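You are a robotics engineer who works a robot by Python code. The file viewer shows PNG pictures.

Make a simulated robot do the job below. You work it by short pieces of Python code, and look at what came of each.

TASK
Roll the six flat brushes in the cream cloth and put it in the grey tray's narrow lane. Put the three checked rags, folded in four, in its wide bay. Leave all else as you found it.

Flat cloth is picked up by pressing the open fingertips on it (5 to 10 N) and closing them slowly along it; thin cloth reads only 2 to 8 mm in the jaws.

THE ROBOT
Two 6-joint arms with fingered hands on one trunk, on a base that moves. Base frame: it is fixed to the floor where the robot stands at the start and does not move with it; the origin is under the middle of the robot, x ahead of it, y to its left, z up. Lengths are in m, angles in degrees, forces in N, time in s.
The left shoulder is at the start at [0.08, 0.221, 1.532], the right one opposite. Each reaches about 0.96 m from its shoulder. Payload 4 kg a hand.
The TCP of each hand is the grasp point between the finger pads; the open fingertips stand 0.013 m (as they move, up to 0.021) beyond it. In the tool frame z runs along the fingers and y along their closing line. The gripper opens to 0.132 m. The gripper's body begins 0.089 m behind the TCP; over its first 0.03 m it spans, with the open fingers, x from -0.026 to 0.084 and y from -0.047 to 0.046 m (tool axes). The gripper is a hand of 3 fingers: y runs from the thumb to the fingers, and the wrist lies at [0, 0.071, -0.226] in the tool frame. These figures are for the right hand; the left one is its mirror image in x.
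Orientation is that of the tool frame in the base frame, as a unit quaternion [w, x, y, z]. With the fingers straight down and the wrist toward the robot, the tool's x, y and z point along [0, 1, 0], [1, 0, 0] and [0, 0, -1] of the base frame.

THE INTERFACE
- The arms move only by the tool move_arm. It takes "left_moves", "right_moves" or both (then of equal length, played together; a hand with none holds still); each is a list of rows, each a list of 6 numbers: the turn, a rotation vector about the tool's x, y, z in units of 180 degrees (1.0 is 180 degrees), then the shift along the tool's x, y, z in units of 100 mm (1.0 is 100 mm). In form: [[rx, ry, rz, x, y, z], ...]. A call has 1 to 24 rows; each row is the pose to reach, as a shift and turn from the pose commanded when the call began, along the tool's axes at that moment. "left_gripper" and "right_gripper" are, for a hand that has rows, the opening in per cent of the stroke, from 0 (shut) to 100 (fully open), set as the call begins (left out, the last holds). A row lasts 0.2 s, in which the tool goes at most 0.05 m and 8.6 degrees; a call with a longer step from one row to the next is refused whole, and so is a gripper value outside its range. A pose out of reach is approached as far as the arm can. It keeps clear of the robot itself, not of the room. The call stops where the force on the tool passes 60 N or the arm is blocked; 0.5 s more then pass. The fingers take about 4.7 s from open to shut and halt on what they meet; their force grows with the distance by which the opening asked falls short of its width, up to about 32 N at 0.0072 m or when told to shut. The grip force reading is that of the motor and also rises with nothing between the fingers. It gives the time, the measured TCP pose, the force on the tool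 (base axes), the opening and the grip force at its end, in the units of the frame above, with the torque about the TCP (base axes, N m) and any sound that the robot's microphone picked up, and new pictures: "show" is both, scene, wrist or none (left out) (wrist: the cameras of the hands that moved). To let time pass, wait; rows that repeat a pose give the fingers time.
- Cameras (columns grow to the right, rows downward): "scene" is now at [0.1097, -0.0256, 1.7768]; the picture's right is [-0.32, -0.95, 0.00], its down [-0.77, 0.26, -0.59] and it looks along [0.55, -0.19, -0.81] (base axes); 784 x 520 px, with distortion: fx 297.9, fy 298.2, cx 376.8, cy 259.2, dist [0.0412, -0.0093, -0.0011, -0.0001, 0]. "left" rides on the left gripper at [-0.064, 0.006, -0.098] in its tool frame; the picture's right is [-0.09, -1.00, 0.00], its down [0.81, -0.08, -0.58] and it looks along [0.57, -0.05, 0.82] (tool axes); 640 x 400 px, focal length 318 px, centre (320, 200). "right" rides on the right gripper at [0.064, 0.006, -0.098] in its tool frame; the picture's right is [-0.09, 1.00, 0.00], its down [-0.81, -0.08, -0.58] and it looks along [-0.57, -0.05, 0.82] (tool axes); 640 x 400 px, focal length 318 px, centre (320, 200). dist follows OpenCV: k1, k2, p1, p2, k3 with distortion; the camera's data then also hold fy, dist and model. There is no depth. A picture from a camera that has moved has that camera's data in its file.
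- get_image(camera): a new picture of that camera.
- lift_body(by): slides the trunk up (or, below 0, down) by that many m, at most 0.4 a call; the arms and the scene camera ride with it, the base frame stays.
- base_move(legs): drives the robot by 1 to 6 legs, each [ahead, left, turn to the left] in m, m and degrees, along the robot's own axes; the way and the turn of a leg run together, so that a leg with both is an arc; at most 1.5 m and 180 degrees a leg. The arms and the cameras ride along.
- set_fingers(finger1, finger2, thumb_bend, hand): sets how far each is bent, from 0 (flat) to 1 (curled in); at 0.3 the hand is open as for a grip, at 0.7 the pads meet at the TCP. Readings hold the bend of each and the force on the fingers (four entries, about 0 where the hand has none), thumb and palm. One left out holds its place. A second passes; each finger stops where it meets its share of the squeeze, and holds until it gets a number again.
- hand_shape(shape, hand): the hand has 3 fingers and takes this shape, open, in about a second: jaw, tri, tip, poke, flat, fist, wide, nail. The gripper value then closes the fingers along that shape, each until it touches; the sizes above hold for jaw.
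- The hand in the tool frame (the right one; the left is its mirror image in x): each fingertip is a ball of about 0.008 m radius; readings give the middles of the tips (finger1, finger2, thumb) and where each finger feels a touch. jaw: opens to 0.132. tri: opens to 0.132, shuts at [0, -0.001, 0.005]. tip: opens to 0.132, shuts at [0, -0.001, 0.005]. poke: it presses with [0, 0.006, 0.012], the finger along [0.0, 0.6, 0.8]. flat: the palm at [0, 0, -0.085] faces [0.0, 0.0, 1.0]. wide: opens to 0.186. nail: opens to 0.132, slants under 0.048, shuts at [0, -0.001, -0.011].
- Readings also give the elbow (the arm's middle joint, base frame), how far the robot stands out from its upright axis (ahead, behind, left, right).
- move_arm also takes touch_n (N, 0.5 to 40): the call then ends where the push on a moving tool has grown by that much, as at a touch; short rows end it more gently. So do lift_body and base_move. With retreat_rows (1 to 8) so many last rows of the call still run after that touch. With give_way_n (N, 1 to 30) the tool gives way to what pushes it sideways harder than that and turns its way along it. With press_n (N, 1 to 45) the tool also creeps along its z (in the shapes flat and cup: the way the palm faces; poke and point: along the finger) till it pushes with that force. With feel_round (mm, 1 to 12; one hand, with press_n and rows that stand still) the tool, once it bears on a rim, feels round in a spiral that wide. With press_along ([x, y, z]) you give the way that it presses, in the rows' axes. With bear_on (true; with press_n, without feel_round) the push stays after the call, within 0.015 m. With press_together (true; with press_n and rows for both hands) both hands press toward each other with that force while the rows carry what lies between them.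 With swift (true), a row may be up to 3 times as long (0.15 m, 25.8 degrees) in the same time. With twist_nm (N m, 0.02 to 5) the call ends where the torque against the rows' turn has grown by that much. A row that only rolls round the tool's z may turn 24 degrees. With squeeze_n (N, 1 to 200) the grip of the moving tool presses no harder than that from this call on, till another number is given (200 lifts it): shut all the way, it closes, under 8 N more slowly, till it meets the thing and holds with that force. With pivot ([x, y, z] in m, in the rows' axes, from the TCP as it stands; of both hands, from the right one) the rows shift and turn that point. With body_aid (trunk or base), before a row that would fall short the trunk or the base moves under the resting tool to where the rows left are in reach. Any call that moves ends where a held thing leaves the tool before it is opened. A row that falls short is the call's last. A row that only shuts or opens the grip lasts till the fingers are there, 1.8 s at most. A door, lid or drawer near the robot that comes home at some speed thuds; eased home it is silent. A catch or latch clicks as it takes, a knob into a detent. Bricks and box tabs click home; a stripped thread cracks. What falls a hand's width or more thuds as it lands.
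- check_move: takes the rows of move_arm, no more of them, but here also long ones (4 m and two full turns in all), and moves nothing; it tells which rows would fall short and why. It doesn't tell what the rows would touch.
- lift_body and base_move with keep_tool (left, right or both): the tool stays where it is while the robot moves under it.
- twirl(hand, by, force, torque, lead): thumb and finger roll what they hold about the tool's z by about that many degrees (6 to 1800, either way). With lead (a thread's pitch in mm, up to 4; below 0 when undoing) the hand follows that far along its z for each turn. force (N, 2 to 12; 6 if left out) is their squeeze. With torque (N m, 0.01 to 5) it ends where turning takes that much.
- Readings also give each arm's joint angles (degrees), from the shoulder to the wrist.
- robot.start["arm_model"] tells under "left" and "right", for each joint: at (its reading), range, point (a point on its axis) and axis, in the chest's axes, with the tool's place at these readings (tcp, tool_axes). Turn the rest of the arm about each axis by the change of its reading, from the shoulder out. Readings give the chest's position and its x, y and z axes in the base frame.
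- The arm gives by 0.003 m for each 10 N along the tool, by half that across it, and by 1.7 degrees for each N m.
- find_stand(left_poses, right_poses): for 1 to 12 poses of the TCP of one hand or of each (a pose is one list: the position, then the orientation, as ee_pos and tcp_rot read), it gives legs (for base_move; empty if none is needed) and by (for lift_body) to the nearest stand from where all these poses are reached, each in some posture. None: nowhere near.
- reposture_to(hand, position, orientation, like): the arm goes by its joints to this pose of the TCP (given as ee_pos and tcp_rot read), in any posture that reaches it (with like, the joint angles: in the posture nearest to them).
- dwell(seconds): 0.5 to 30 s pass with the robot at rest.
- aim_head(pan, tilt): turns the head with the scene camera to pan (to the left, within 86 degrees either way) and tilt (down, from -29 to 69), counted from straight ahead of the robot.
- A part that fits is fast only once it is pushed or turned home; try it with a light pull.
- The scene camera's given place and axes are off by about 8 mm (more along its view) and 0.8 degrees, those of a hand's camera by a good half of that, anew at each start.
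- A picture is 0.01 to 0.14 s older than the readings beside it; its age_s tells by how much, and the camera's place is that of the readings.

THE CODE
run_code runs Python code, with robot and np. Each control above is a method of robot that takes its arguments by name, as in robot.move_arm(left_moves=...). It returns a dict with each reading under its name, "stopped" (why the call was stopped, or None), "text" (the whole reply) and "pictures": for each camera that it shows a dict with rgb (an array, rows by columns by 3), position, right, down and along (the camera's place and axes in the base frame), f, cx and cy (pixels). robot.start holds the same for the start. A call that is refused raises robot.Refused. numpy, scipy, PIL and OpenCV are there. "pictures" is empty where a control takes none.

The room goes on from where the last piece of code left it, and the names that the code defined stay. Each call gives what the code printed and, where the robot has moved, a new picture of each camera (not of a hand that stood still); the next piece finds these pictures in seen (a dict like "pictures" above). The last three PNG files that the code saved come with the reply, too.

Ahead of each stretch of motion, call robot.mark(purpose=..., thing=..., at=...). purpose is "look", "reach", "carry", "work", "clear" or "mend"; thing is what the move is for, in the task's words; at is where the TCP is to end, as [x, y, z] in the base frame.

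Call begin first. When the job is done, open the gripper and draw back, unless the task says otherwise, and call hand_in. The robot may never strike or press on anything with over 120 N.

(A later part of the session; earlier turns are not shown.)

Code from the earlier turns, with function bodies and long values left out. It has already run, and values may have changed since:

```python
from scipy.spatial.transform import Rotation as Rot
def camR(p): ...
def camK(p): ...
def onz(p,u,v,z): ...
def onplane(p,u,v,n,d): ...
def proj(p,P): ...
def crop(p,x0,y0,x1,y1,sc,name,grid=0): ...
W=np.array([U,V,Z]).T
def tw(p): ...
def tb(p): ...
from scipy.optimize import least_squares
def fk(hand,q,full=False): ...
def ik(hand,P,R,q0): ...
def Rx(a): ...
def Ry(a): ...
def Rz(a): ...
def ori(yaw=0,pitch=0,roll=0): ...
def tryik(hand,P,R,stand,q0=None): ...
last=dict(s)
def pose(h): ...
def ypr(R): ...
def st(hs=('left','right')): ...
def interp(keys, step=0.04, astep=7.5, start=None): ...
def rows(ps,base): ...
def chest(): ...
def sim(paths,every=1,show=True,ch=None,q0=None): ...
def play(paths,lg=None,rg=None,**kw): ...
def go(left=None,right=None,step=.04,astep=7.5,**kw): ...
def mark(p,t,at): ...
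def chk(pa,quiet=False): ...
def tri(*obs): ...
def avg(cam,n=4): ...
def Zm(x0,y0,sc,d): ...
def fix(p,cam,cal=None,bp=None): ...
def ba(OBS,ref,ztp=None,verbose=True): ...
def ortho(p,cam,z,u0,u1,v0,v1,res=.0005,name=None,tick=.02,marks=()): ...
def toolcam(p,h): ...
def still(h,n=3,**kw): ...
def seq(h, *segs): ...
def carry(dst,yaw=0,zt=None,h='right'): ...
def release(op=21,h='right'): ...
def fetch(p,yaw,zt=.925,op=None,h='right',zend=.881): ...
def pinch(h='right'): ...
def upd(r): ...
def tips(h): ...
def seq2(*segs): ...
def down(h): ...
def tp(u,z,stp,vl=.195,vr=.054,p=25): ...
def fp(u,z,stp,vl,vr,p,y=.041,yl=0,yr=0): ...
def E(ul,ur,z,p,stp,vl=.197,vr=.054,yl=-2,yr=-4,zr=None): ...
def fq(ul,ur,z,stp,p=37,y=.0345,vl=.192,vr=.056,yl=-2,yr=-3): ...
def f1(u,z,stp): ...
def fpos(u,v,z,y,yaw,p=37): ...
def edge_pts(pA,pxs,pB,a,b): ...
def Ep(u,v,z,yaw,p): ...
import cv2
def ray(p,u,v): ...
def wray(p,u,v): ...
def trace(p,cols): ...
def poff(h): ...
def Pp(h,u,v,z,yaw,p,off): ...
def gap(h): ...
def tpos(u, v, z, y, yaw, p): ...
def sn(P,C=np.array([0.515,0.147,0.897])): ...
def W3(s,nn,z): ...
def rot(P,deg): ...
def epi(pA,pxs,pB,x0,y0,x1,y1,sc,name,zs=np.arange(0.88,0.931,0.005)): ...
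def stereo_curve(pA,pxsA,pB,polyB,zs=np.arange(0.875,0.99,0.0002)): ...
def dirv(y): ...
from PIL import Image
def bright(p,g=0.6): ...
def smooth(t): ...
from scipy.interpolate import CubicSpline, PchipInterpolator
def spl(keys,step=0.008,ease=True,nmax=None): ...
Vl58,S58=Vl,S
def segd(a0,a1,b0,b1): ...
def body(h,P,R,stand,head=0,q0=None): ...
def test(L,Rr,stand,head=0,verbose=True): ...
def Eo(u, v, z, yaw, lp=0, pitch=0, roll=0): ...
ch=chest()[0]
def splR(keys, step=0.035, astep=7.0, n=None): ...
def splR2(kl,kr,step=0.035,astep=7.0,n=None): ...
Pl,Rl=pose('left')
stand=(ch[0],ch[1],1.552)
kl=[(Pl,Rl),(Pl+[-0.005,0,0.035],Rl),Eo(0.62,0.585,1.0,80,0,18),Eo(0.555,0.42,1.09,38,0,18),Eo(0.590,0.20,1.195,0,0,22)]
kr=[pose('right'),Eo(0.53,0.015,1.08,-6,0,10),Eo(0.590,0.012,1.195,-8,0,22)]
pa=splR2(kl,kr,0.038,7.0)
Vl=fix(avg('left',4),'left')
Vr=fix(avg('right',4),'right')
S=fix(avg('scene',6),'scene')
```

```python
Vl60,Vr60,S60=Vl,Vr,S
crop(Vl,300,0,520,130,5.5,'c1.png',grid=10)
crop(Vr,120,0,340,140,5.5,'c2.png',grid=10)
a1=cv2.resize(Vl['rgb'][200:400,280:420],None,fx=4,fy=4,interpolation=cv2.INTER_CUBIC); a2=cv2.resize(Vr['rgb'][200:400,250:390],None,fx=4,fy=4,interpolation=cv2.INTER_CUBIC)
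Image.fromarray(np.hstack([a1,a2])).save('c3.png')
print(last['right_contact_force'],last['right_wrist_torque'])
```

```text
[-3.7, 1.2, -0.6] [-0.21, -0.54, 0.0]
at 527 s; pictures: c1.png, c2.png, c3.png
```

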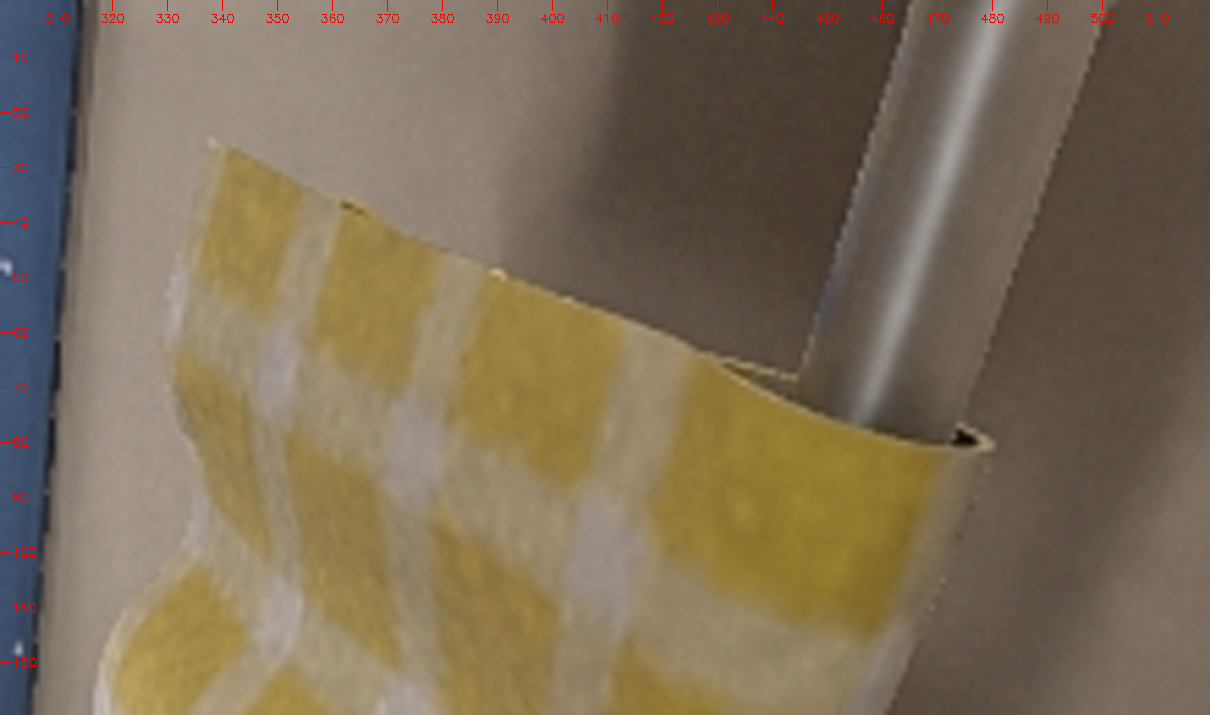

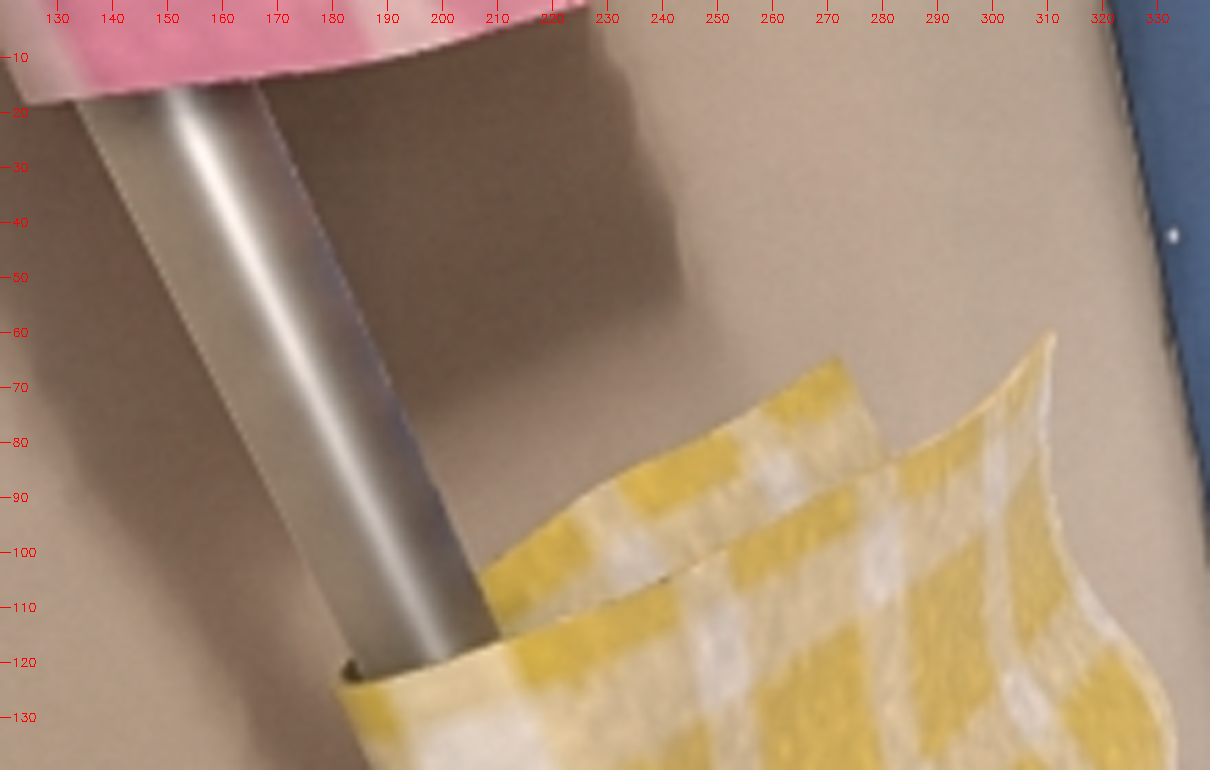

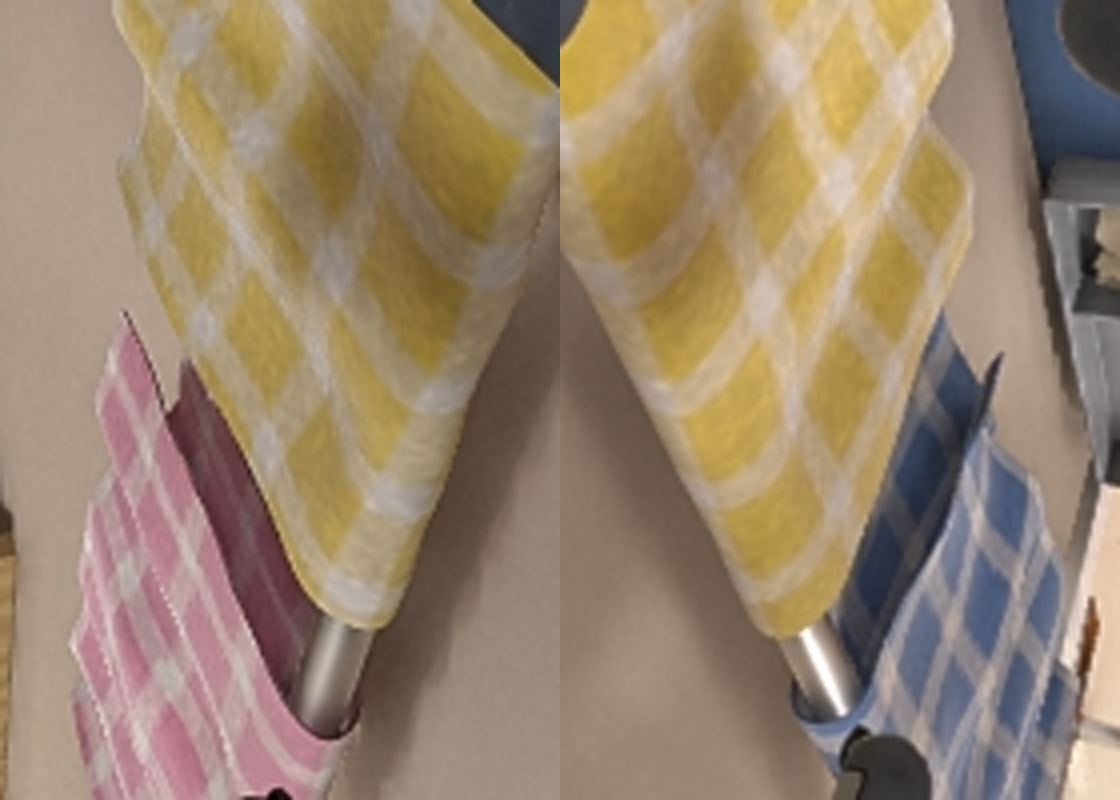

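```python
def rw(p,x,y):
    o,d=ray(p,x,y); return tw(o),tw(d)
def fitrail(obs,x0=(0.667,1.304,0.006)):
    def f(x):
        r=[]
        for p,px in obs:
            o,d=rw(p,*px); n_=np.array([d[2],0,-d[0]]); n_/=np.linalg.norm(n_)
            r.append(abs(n_@(np.array([x[0],0,x[1]])-o))-x[2])
        r.append(0.05*(x[2]-0.006))
        return r
    s=least_squares(f,x0); return s.x,np.round(s.fun,5)
obs=[(Vl,(464.5,2)),(Vl,(445,67)),(Vl,(500,2)),(Vl,(474,76)),(Vr,(134,19)),(Vr,(184.5,119)),(Vr,(167,15)),(Vr,(210,114))]
print(fitrail(obs))
print('top left',tri((Vl,470,81),(Vr,305,359)))
print('top right',tri((Vl,368,357),(Vr,189,123)))
print('front hem L',tri((Vl,338,25),(Vr,352,246)))
print('front hem R',tri((Vl,309,241),(Vr,311,60)))
def onu(p,x,y,u):
    o,d=rw(p,x,y); return o+d*(u-o[0])/d[0]
def onv(p,x,y,v):
    o,d=rw(p,x,y); return o+d*(v-o[1])/d[1]
for u_ in (0.665,0.675,0.685): print(u_,onu(Vr,272,65,u_),onu(Vl,362,37,u_))
upd(robot.dwell(seconds=0.5)); st()
```

```text
(array([0.6501, 1.3206, 0.0059]), array([ 0.0001, -0.    , -0.    ,  0.0002,  0.    , -0.0003,  0.0001, -0.0002, -0.    ]))
top left (array([0.6665, 0.224 , 1.3123]), [0.5, 0.2])
top right (array([ 0.6651, -0.013 ,  1.3118]), [1.4, 2.4])
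front hem L (array([0.6663, 0.2268, 1.1611]), [1.0, 0.6])
front hem R (array([ 0.6603, -0.0018,  1.1663]), [0.1, 0.1])
0.665 [ 0.665  -0.0146  1.2214] [0.665  0.2253 1.2077]
0.675 [ 0.675  -0.0112  1.2054] [0.675  0.2229 1.1896]
0.685 [ 0.685  -0.0077  1.1893] [0.685  0.2205 1.1716]
t 527.1 stopped None
left [0.5912 0.1972 1.3359] ypr [ 0.4 22.2  0.6] F [ 0.4 -0.3 -1. ] open 0.0467 grip 0.0 [0.1, 0.1, 0.0, 0.0, 0.0, 0.1] q [-33.5, 23.3, 0.0, 126.6, -29.6, -91.8, -164.2]
right [0.5891 0.011  1.3395] ypr [-7.9 21.9  0.2] F [-3.8  0.1 -0.5] open 0.0464 grip 0.1 [0.0, 0.1, 0.1, 0.0, 0.1, 0.0] q [-9.3, 18.1, 0.0, 137.8, -13.3, -94.9, -170.3]
at 527 s; pictures: scene
```

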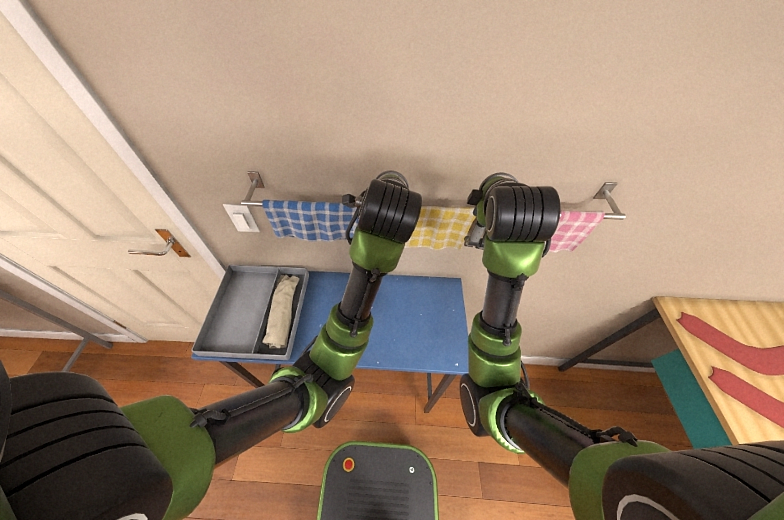

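```python
print([onu(Vl,x,y,0.658).round(4).tolist() for x,y in [(420,62),(384,49),(357,35),(338,25)]])
print([onv(Vl,x,y,0.2245).round(4).tolist() for x,y in [(420,62),(384,49),(357,35),(338,25)]])
print('R front',[onv(Vr,x,y,-0.011).round(4).tolist() for x,y in [(202,120),(247,102),(279,85),(300,71),(311,60)]])
print('R front u',[onu(Vr,x,y,0.659).round(4).tolist() for x,y in [(202,120),(247,102),(279,85),(300,71),(311,60)]])
print('R back v',[onv(Vr,x,y,-0.012).round(4).tolist() for x,y in [(207,103),(228,89),(257,74),(272,65)]])
print('R back u',[onu(Vr,x,y,0.676).round(4).tolist() for x,y in [(207,103),(228,89),(257,74),(272,65)]])
for z in (1.28,1.24,1.20,1.16): print(z,np.ravel(proj(Vr,tb((0.676,-0.012,z)))).round(1))
# unroll the front face as seen by the scene camera earlier
def front(p,u,v0,v1,z0,z1,res,name):
    zs=np.arange(z1,z0,-res); vs=np.arange(v1,v0,-res)
    VV,ZZ=np.meshgrid(vs,zs); P=np.stack([np.full_like(VV,u),VV,ZZ],-1).reshape(-1,3)@W.T
    X=(P-p['position'])@camR(p); K,d=camK(p); x=X[:,0]/X[:,2]; y=X[:,1]/X[:,2]; r2=x*x+y*y
    f=1+d[0]*r2+d[1]*r2**2; xd=x*f+2*d[2]*x*y+d[3]*(r2+2*x*x); yd=y*f+d[2]*(r2+2*y*y)+2*d[3]*x*y
    mx=(K[0,0]*xd+K[0,2]); my=(K[1,1]*yd+K[1,2]); mx[X[:,2]<.01]=-9
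    im=cv2.remap(p['rgb'],mx.reshape(VV.shape).astype('f4'),my.reshape(VV.shape).astype('f4'),cv2.INTER_CUBIC)
    for z in np.arange(np.ceil(z0/.02)*.02,z1,.02):
        Y=int(round((z1-z)/res)); cv2.putText(im,'%.2f'%z,(2,Y+4),0,.4,(255,0,0),1)
        for v in np.arange(np.ceil(v0/.02)*.02,v1,.02): cv2.drawMarker(im,(int(round((v1-v)/res)),Y),(255,0,0),cv2.MARKER_CROSS,4,1)
    for v in np.arange(np.ceil(v0/.04)*.04,v1,.04): cv2.putText(im,'%.2f'%v,(int(round((v1-v)/res))-14,12),0,.4,(255,0,0),1)
    if name: Image.fromarray(im).save(name)
    return im
front(S58,0.658,-0.34,0.54,1.13,1.34,0.00058,'c1.png')
a1=front(Vl,0.658,-0.12,0.30,1.12,1.34,0.0005,None); a2=front(Vr,0.676,-0.12,0.34,1.12,1.34,0.0005,'c3.png'); Image.fromarray(a1).save('c2.png')
```

```text
[[0.658, 0.2259, 1.2848], [0.658, 0.2253, 1.2493], [0.658, 0.2271, 1.2129], [0.658, 0.2288, 1.1807]]
[[0.6635, 0.2245, 1.2781], [0.6609, 0.2245, 1.2447], [0.6686, 0.2245, 1.1931], [0.6768, 0.2245, 1.1404]]
R front [[0.6648, -0.011, 1.3047], [0.6488, -0.011, 1.2838], [0.6407, -0.011, 1.2593], [0.6378, -0.011, 1.2341], [0.6405, -0.011, 1.2085]]
R front u [[0.659, -0.0132, 1.3103], [0.659, -0.0067, 1.2706], [0.659, -0.0026, 1.2297], [0.659, -0.001, 1.1936], [0.659, -0.0025, 1.1694]]
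R back v [[0.6798, -0.012, 1.2808], [0.6806, -0.012, 1.2572], [0.6741, -0.012, 1.2294], [0.6726, -0.012, 1.2093]]
R back u [[0.676, -0.0132, 1.2847], [0.676, -0.0135, 1.2626], [0.676, -0.0114, 1.2268], [0.676, -0.0108, 1.2038]]
1.28 [212.7 101.9]
1.24 [247.2  79.3]
1.2 [273.8  62. ]
1.16 [294.9  48.2]
at 527 s; pictures: c1.png, c3.png, c2.png
```

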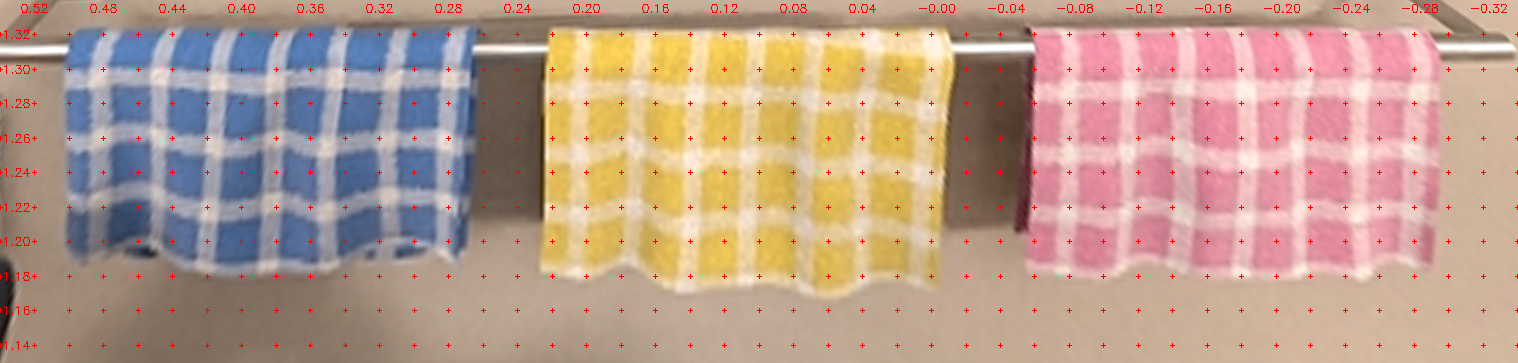

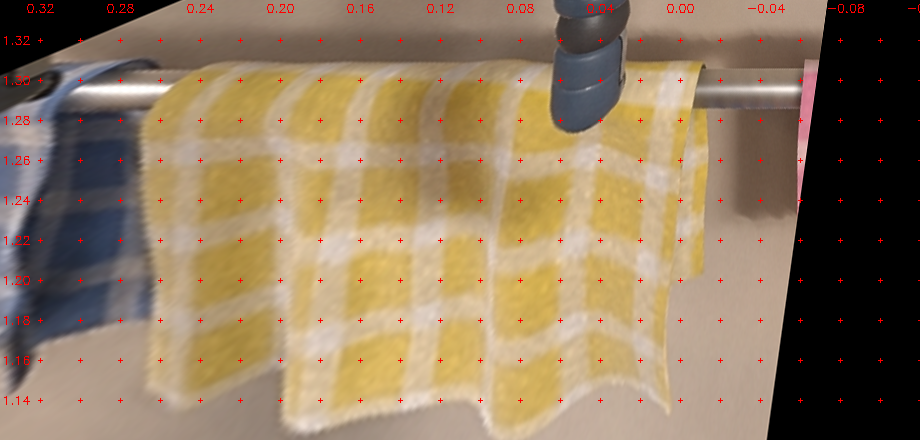

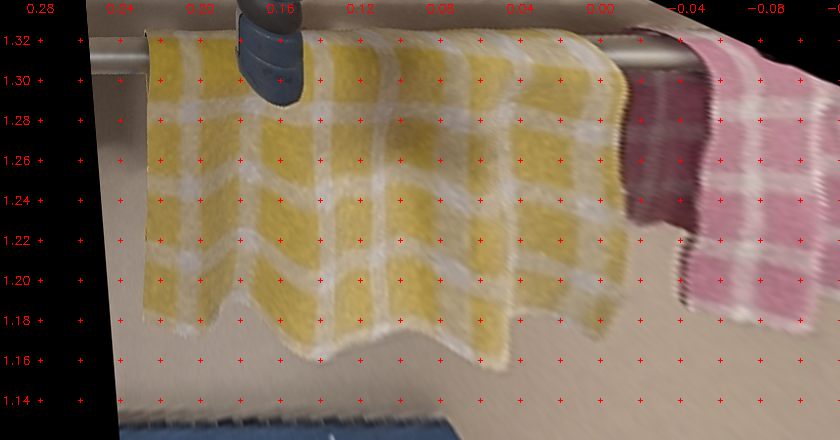

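```python
RU,RZ=0.6665,1.303
def Rl_(v,yaw,p,d):
    # tip centre d beyond the rail's axis along the fingers
    R=ori(yaw,p); c=np.array([RU,v,RZ])+R[:,2]*d
    return (c-R@np.array([0,0,.005]),R)
kl=[pose('left'),Rl_(0.200,0,32,-0.035),Rl_(0.200,0,32,0.003)]
kr=[pose('right'),Rl_(0.011,-5,52,-0.035),Rl_(0.011,-5,52,0.003)]
pa=splR2(kl,kr,0.012,7.0); print(len(pa['left']))
if chk(pa,True):
    mark('reach','yellow checked rag',(0.667,0.20,1.305))
    play(pa,lg=30,rg=30)
st(); print(tips('left'),tips('right'))
Vl=fix(avg('left',4),'left'); Vr=fix(avg('right',4),'right')
```

```text
9
t 529.4 stopped None
left [0.6647 0.2    1.3049] ypr [-0.1 32.  -0.3] F [ 0.  -0.3 -0.3] open 0.0394 grip 0.1 [0.1, 0.0, 0.1, 0.0, 0.0, 0.0] q [-29.4, 20.1, 0.0, 117.5, -29.3, -70.5, -159.5]
right [0.6646 0.011  1.3046] ypr [-4.9 51.8  0.1] F [-8.4  0.2  1.1] open 0.0384 grip 0.1 [0.0, 0.0, 0.0, 0.1, 0.0, 0.0] q [-8.7, 1.0, 0.0, 129.2, -19.0, -39.8, -161.7]
[[0.6436 0.2121 1.2855]
 [0.6435 0.1879 1.2852]
 [0.692  0.1994 1.317 ]] [[0.6502 0.0009 1.2785]
 [0.6522 0.0247 1.2803]
 [0.6854 0.0089 1.3246]]
at 530 s; pictures: scene, right, left
```

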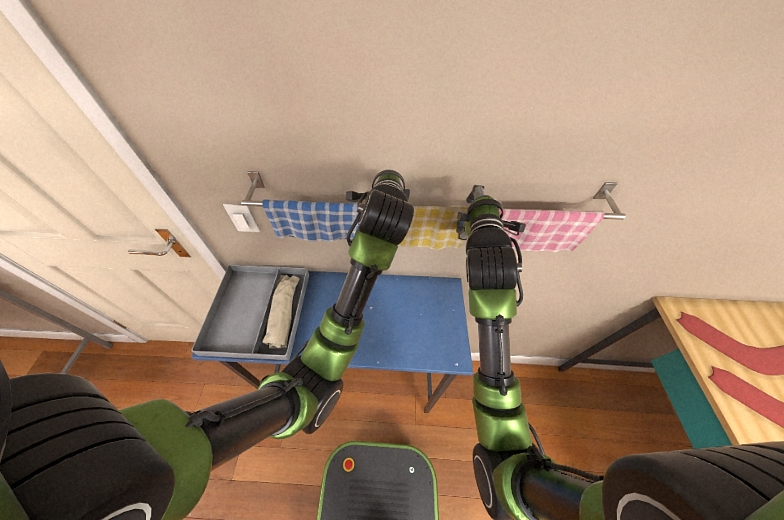

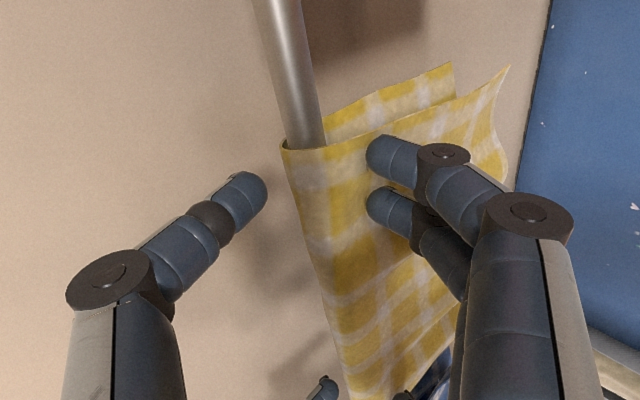

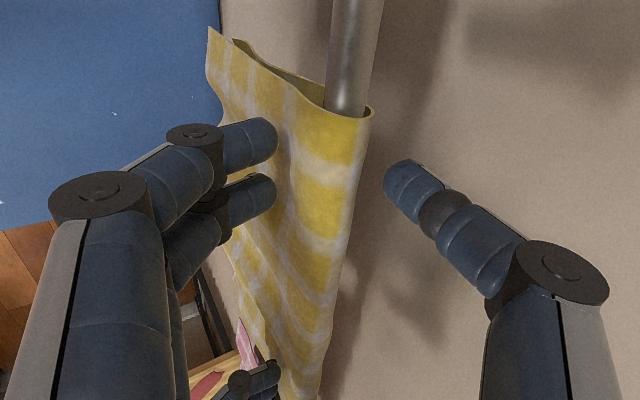

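```python
print(last['text'])
P,R=pose('right'); F=tw(last['right_contact_force']); T=tw(last['right_wrist_torque'])
print('tool F',R.T@F,'tool T',R.T@T,'line point (tool)',R.T@(np.cross(F,T)/(F@F)))
S=fix(avg('scene',4),'scene')
crop(S,420,160,620,520,3,'c1.png')
print(fitrail([(Vl60,(464.5,2)),(Vl60,(445,67)),(Vl60,(500,2)),(Vl60,(474,76)),(Vr60,(134,19)),(Vr60,(184.5,119)),(Vr60,(167,15)),(Vr60,(210,114)),(Vl,(332,2)),(Vl,(324,105)),(Vl,(384,2)),(Vl,(364,110)),(Vr,(251,2)),(Vr,(287,140)),(Vr,(301,2)),(Vr,(325,140))]))
```

```text
clock: 529.4
left_ee_pos: [0.6932, -0.0358, 1.3049]
left_tcp_rot: [0.157, -0.553, 0.786, -0.227]
left_contact_force: [-0.1, -0.3, -0.3]
left_wrist_torque: [0.02, -0.04, 0.05]
left_opening: 0.0394
left_finger_force: 0.1
left_shape: jaw
left_bend: [0.58, 0.58, 0.58]
left_finger forces: [0.1, 0.0, 0.1, 0.0, 0.0, 0.0]
left_fingertips: [[-0.0122, 0.0282, 0.0052], [0.012, 0.0284, 0.0055], [0.0006, -0.0296, 0.0042]]
left_joint angles: [-29.4, 20.1, 0.0, 117.5, -29.3, -70.5, -159.5]
left_elbow: [0.352, 0.222, 1.233]
right_ee_pos: [0.6294, -0.2137, 1.3046]
right_tcp_rot: [0.267, -0.486, 0.757, -0.346]
right_contact_force: [-7.8, 3.0, 1.1]
right_wrist_torque: [-0.23, -0.39, -0.03]
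right_opening: 0.0384
right_finger_force: 0.1
right_shape: jaw
right_bend: [0.58, 0.58, 0.59]
right_finger forces: [0.0, 0.0, 0.0, 0.1, 0.0, 0.0]
right_fingertips: [[0.0126, 0.0284, 0.0048], [-0.0114, 0.0278, 0.0053], [-0.0004, -0.0287, 0.004]]
right_joint angles: [-8.7, 1.0, 0.0, 129.2, -19.0, -39.8, -161.7]
right_elbow: [0.14, -0.078, 1.198]
left joints allow a turn about the tool's z of: [10.0, -80.0]
right joints allow a turn about the tool's z of: [110.0, 0.0]
trunk travel left (down, up): [-0.824, 0.016]
robot x, y, heading: [0.0955, 0.1673, -19.3]
stands out: [0.67, 0.29, 0.32, 0.3]
chest position: [0.0976, 0.1633, 1.5718]
chest axes: [[0.9425, -0.3343, -0.0022], [0.3343, 0.9425, 0.0004], [0.002, -0.0011, 1.0]]
head pan, tilt: [3.1, 54.0]
tool F [ 0.1687  4.3006 -7.2475] tool T [ 0.4496  0.0377 -0.0487] line point (tool) [ 0.0009 -0.0457 -0.0271]
(array([0.6681, 1.3025, 0.0069]), array([ 0.0001, -0.0001,  0.0001,  0.0004,  0.0008,  0.0004, -0.0007, -0.0011,  0.001 ,  0.0002, -0.0004, -0.0004, -0.0004, -0.0006,  0.0004,
        0.0002,  0.    ]))
at 530 s; pictures: c1.png
```

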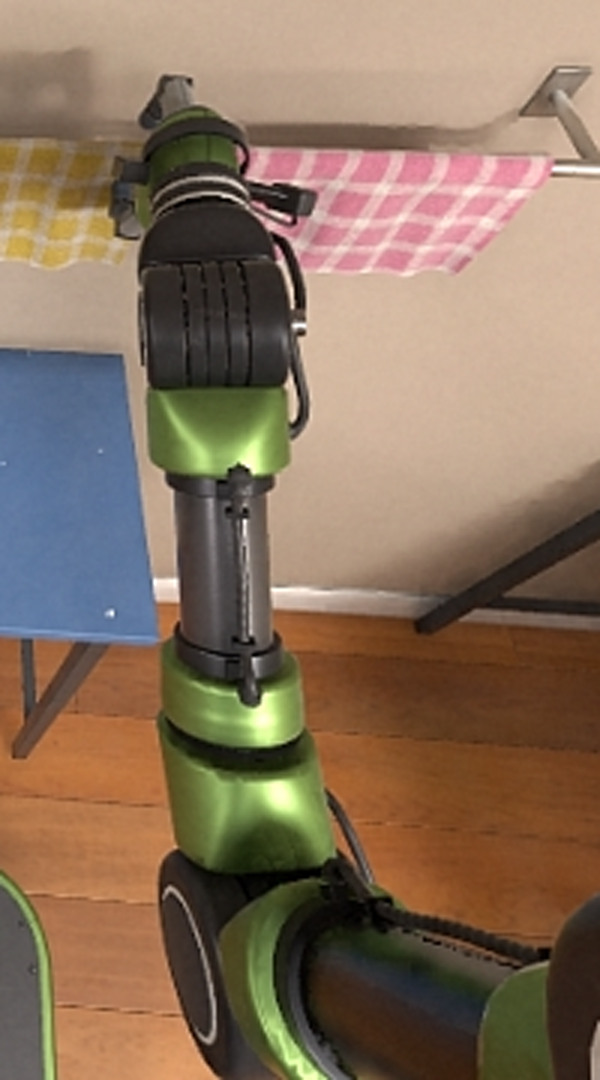

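```python
RU,RZ=0.668,1.3027
pa={'left':[Rl_(0.200,0,32,0.003)]*7,'right':[Rl_(0.011,-5,52,0.003)]*7}
play(pa,lg=0,rg=0,squeeze_n=8)
st(); print(gap('left'),gap('right'),last['left_touch'],last['right_touch'])
Vl=fix(avg('left',4),'left'); Vr=fix(avg('right',4),'right')
a1=cv2.resize(Vl['rgb'][40:280,220:440],None,fx=3,fy=3,interpolation=cv2.INTER_CUBIC); a2=cv2.resize(Vr['rgb'][40:280,200:420],None,fx=3,fy=3,interpolation=cv2.INTER_CUBIC)
Image.fromarray(np.hstack([a1,a2])).save('c1.png')
```

```text
t 531.5 stopped None
left [0.6657 0.2    1.3046] ypr [-0.2 31.8  0.1] F [-2.6  0.  -0.7] open 0.008 grip 7.8 [0.0, 0.1, 0.0, 0.1, 0.0, 0.0] q [-29.4, 20.4, 0.0, 116.9, -29.4, -70.5, -159.8]
right [0.6662 0.0108 1.3037] ypr [-4.8 52.   0.1] F [-9.4  0.2  1.3] open 0.0102 grip 7.6 [0.1, 0.0, 0.0, 0.0, 0.1, 0.1] q [-8.6, 1.3, 0.0, 128.7, -18.9, -39.5, -161.7]
0.0315 0.0306 None None
at 532 s; pictures: scene, right, left, c1.png
```

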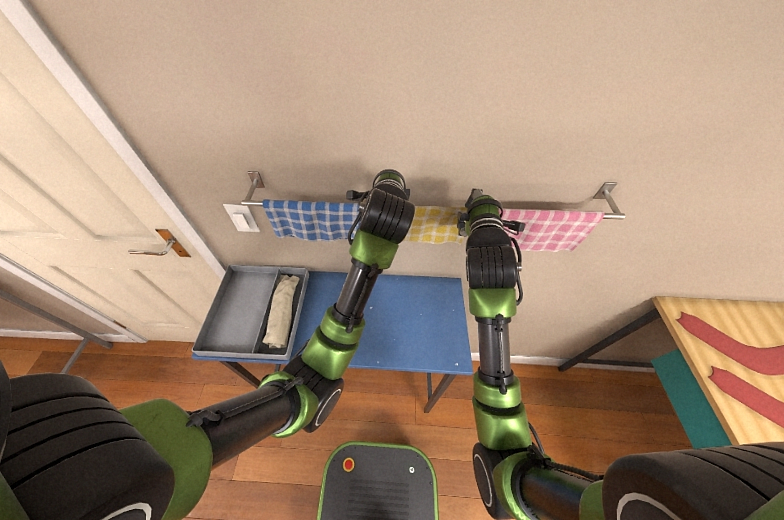

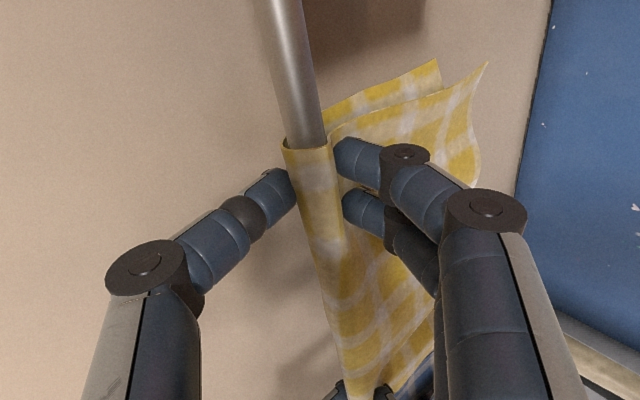

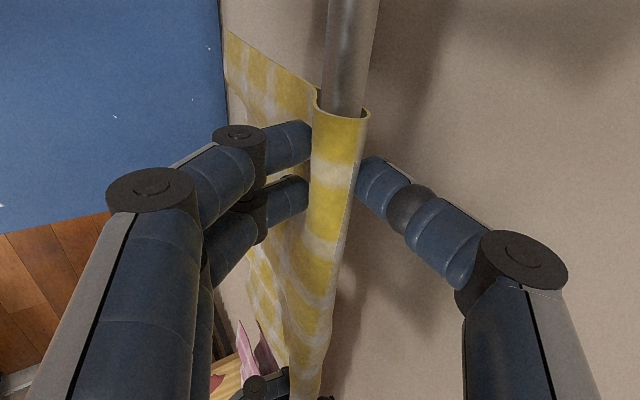

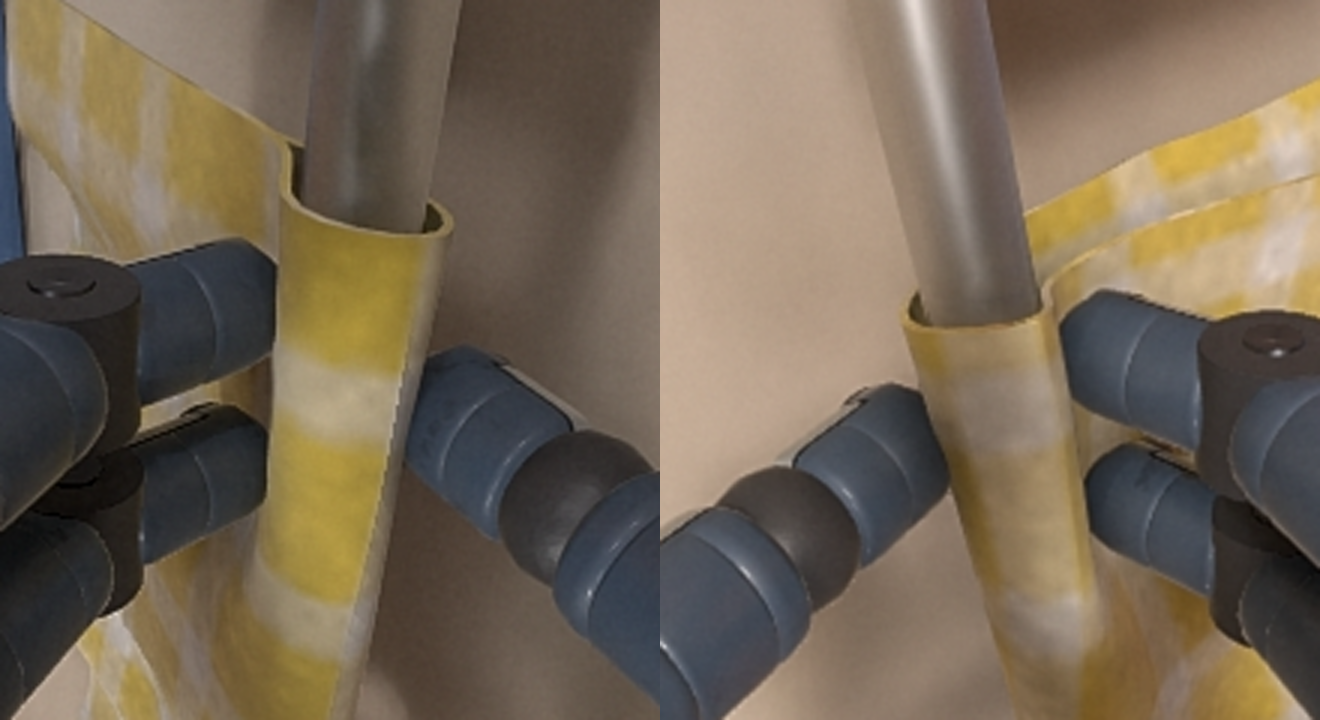

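```python
mark('carry','yellow checked rag',(0.657,0.20,1.325))
ds=np.r_[np.linspace(0.0015,-0.006,6),np.linspace(-0.007,-0.016,10),-0.0175,-0.019,-0.019,-0.019]
pa={'left':[Rl_(0.200,0,32,d_) for d_ in ds],'right':[Rl_(0.011,-5,52,d_) for d_ in ds]}
play(pa,lg=0,rg=0)
st(); print(gap('left'),gap('right'),last['left_touch'],last['right_touch'])
def both(name='c1.png',y0=40,y1=280,sc=3):
    global Vl,Vr
    Vl=fix(avg('left',3),'left'); Vr=fix(avg('right',3),'right')
    a1=cv2.resize(Vl['rgb'][y0:y1,220:440],None,fx=sc,fy=sc,interpolation=cv2.INTER_CUBIC); a2=cv2.resize(Vr['rgb'][y0:y1,200:420],None,fx=sc,fy=sc,interpolation=cv2.INTER_CUBIC)
    Image.fromarray(np.hstack([a1,a2])).save(name)
both()
```

```text
t 536.4 stopped None
left [0.6563 0.1996 1.3228] ypr [ 0.3 32.1  0.1] F [ 0.2 -0.6 -0.9] open 0.0058 grip 8.5 [0.0, 0.0, 0.0, 0.0, 0.0, 0.1] q [-30.2, 21.3, 0.0, 119.6, -30.0, -73.6, -160.5]
right [0.6494 0.0112 1.3172] ypr [-5.7 52.1 -0.6] F [-8.7 -0.   0.5] open 0.0067 grip 8.0 [0.0, 0.0, 0.0, 0.0, 0.0, 0.1] q [-9.4, 0.1, 0.0, 132.6, -19.7, -42.2, -161.8]
0.0159 0.0158 None None
at 537 s; pictures: scene, right, left, c1.png
```

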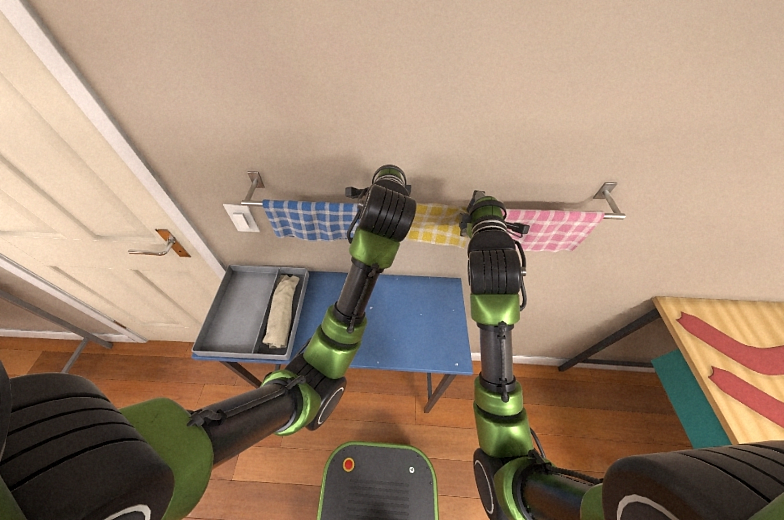

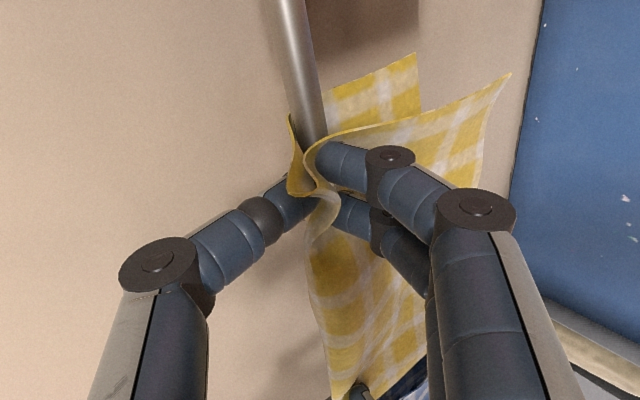

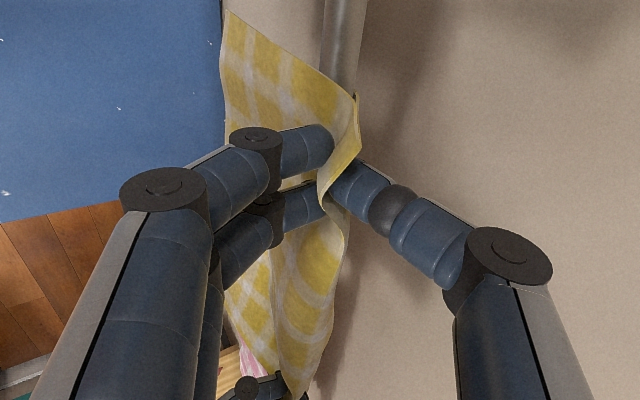

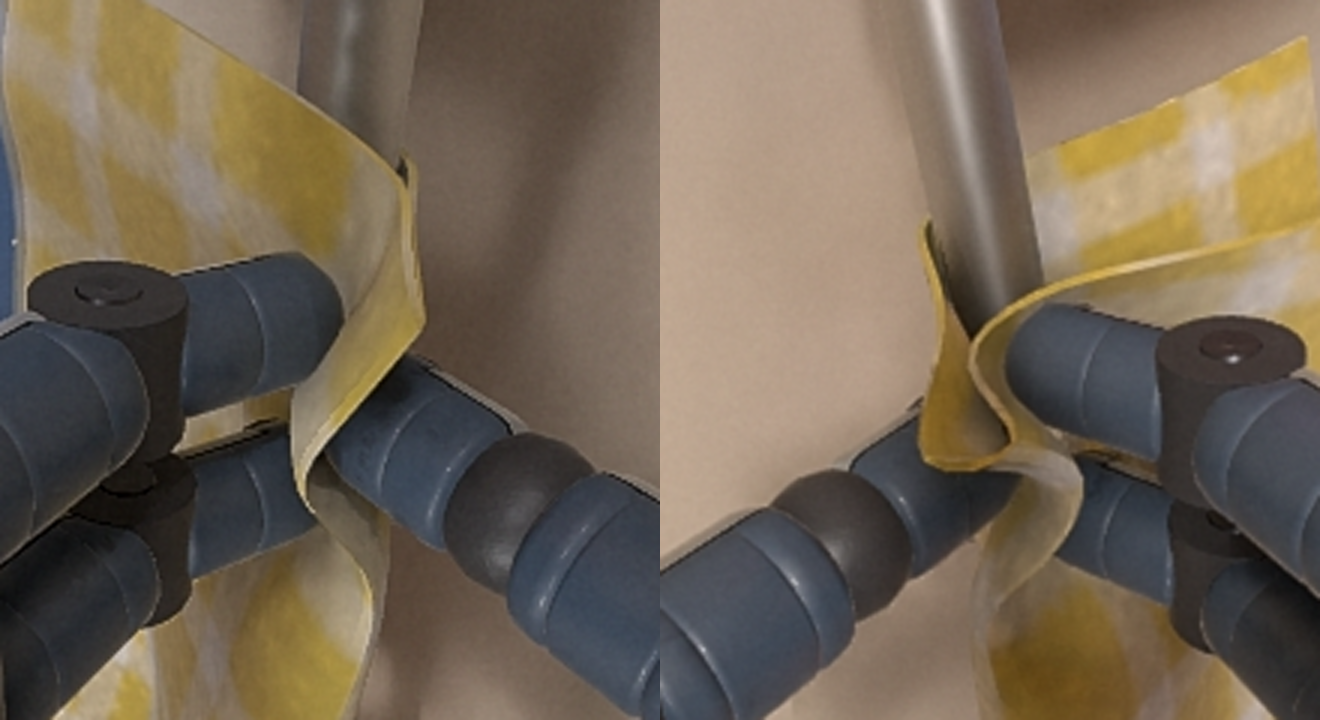

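```python
offL,cL=poff('left'); offR,cR=poff('right'); print(cL,cR)
def P2(h,u,v,z,yaw,p): return Pp(h,u,v,z,yaw,p,offL if h=='left' else offR)
w=(cL[1]-cR[1])/2; vc=(cL[1]+cR[1])/2
K=[(0.622,vc,1.342,28,40,0,-6),(0.556,vc+0.005,1.345,22,24,0,-8),(0.540,vc+0.03,1.30,22,22,0,-7),(0.565,vc+0.13,1.16,19,19,3,-3),(0.620,0.305,1.035,12,12,6,0)]
kl=[pose('left')]+[P2('left',u_,v_+w,z_,yl,pl) for u_,v_,z_,pl,pr,yl,yr in K]
kr=[pose('right')]+[P2('right',u_,v_-w,z_,yr,pr) for u_,v_,z_,pl,pr,yl,yr in K]
def sync(kl,kr,step=0.03,astep=7.0,n=None):
    from scipy.spatial.transform import Slerp
    cs=[]
    for ks in (kl,kr):
        Ps=np.array([k_[0] for k_ in ks],float); Rs=Rot.from_matrix(np.array([k_[1] for k_ in ks]))
        cs.append(np.maximum(np.linalg.norm(np.diff(Ps,axis=0),axis=1)/step,np.degrees((Rs[1:]*Rs[:-1].inv()).magnitude())/astep))
    c=np.r_[0,np.cumsum(np.maximum(np.maximum(*cs),0.3))]
    n=n or int(np.ceil(c[-1]*1.15))
    t=np.arange(1,n+1)/n; t=(0.72*t+0.28*smooth(t))*c[-1]; t[-1]=c[-1]
    out={}
    for h,ks in (('left',kl),('right',kr)):
        P=PchipInterpolator(c,np.array([k_[0] for k_ in ks],float))(t); Rr_=Slerp(c,Rot.from_matrix(np.array([k_[1] for k_ in ks])))(t).as_matrix()
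        out[h]=[(P[i],Rr_[i]) for i in range(n)]
    return out
pa=sync(kl,kr,0.026); print(len(pa['left']))
if chk(pa,True):
    mark('carry','yellow checked rag',(0.47,0.40,0.90))
    play(pa)
st(); print(gap('left'),gap('right'))
both(y0=0,y1=400,sc=2.6)
```

```text
[0.6583 0.2    1.3205] [0.6506 0.011  1.3141]
22
t 543.0 stopped None
left [0.6192 0.3993 1.0381] ypr [ 5.7 12.   0. ] F [ 0.2  0.2 -0.2] open 0.0058 grip 8.0 [0.1, 0.1, 0.0, 0.1, 0.0, 0.1] q [-2.7, 1.5, 0.0, 102.8, -7.2, -52.6, -169.8]
right [0.6212 0.2119 1.038 ] ypr [ 0.2 12.2 -0. ] F [-2.6  0.1 -0.6] open 0.0064 grip 8.4 [0.0, 0.1, 0.0, 0.0, 0.0, 0.0] q [-32.1, 12.0, 0.0, 89.6, -29.8, -57.7, -142.1]
0.0144 0.0156
at 543 s; pictures: scene, right, left, c1.png
```

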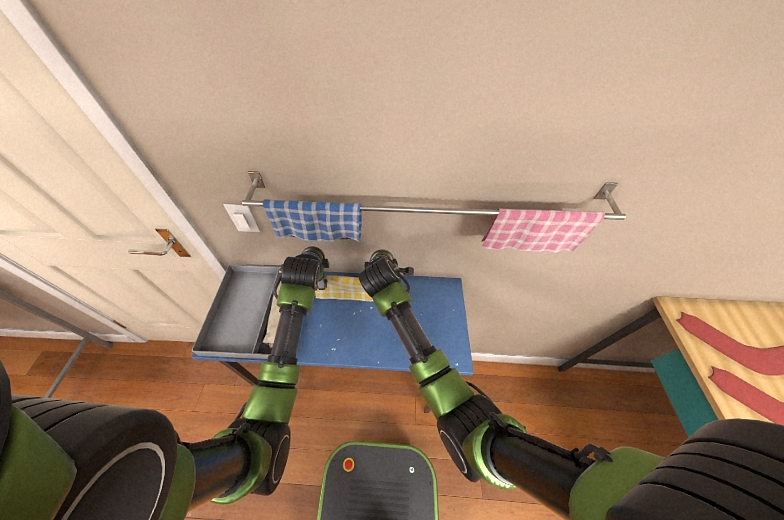

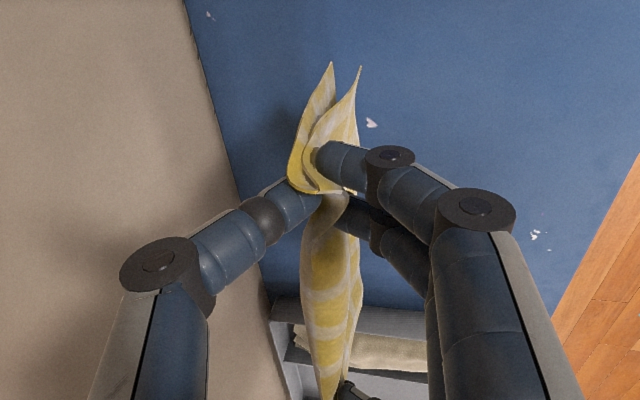

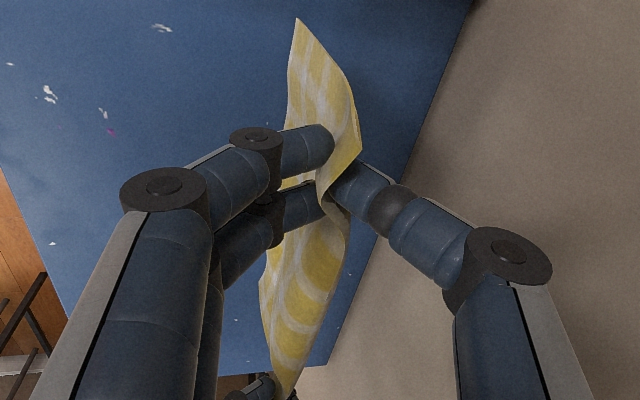

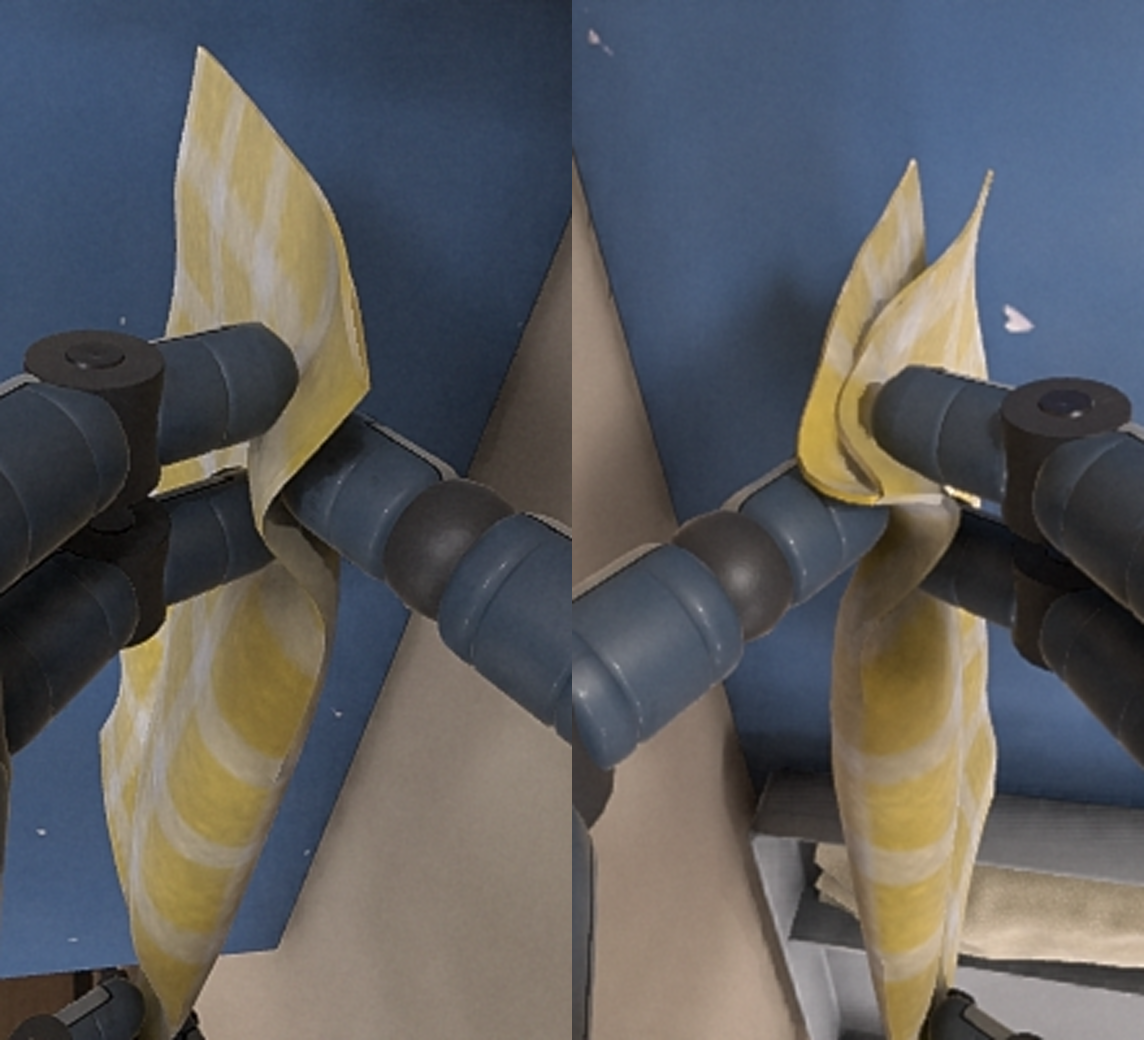

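```python
K=[(0.613,1.006,12),(0.588,0.967,14),(0.545,0.927,17),(0.500,0.904,20),(0.472,0.897,20)]
kl=[pose('left')]+[P2('left',u_,0.305+w,z_,5,p_) for u_,z_,p_ in K]
kr=[pose('right')]+[P2('right',u_,0.305-w,z_,-2,p_) for u_,z_,p_ in K]
pa=sync(kl,kr,0.017); print(len(pa['left']))
if chk(pa,True):
    mark('work','yellow checked rag',(0.47,0.40,0.90))
    play(pa)
st(); print(gap('left'),gap('right'))
Vl=fix(avg('left',3),'left'); Vr=fix(avg('right',3),'right')
```

```text
15
t 546.6 stopped None
left [0.47   0.3977 0.9006] ypr [ 5.3 20.  -0.3] F [ 0.8 -0.7 -0.4] open 0.0058 grip 7.3 [0.0, 0.0, 0.0, 0.0, 0.1, 0.0] q [-4.6, -22.5, 0.0, 98.1, -24.4, -17.4, -150.1]
right [0.4716 0.2106 0.9009] ypr [-2.3 19.6  0. ] F [-3.5  0.1 -0.6] open 0.0064 grip 7.8 [0.0, 0.1, 0.0, 0.1, 0.0, 0.1] q [-48.8, -6.0, 0.0, 84.6, -59.9, -50.5, -99.8]
0.0144 0.0156
at 547 s; pictures: scene, right, left
```

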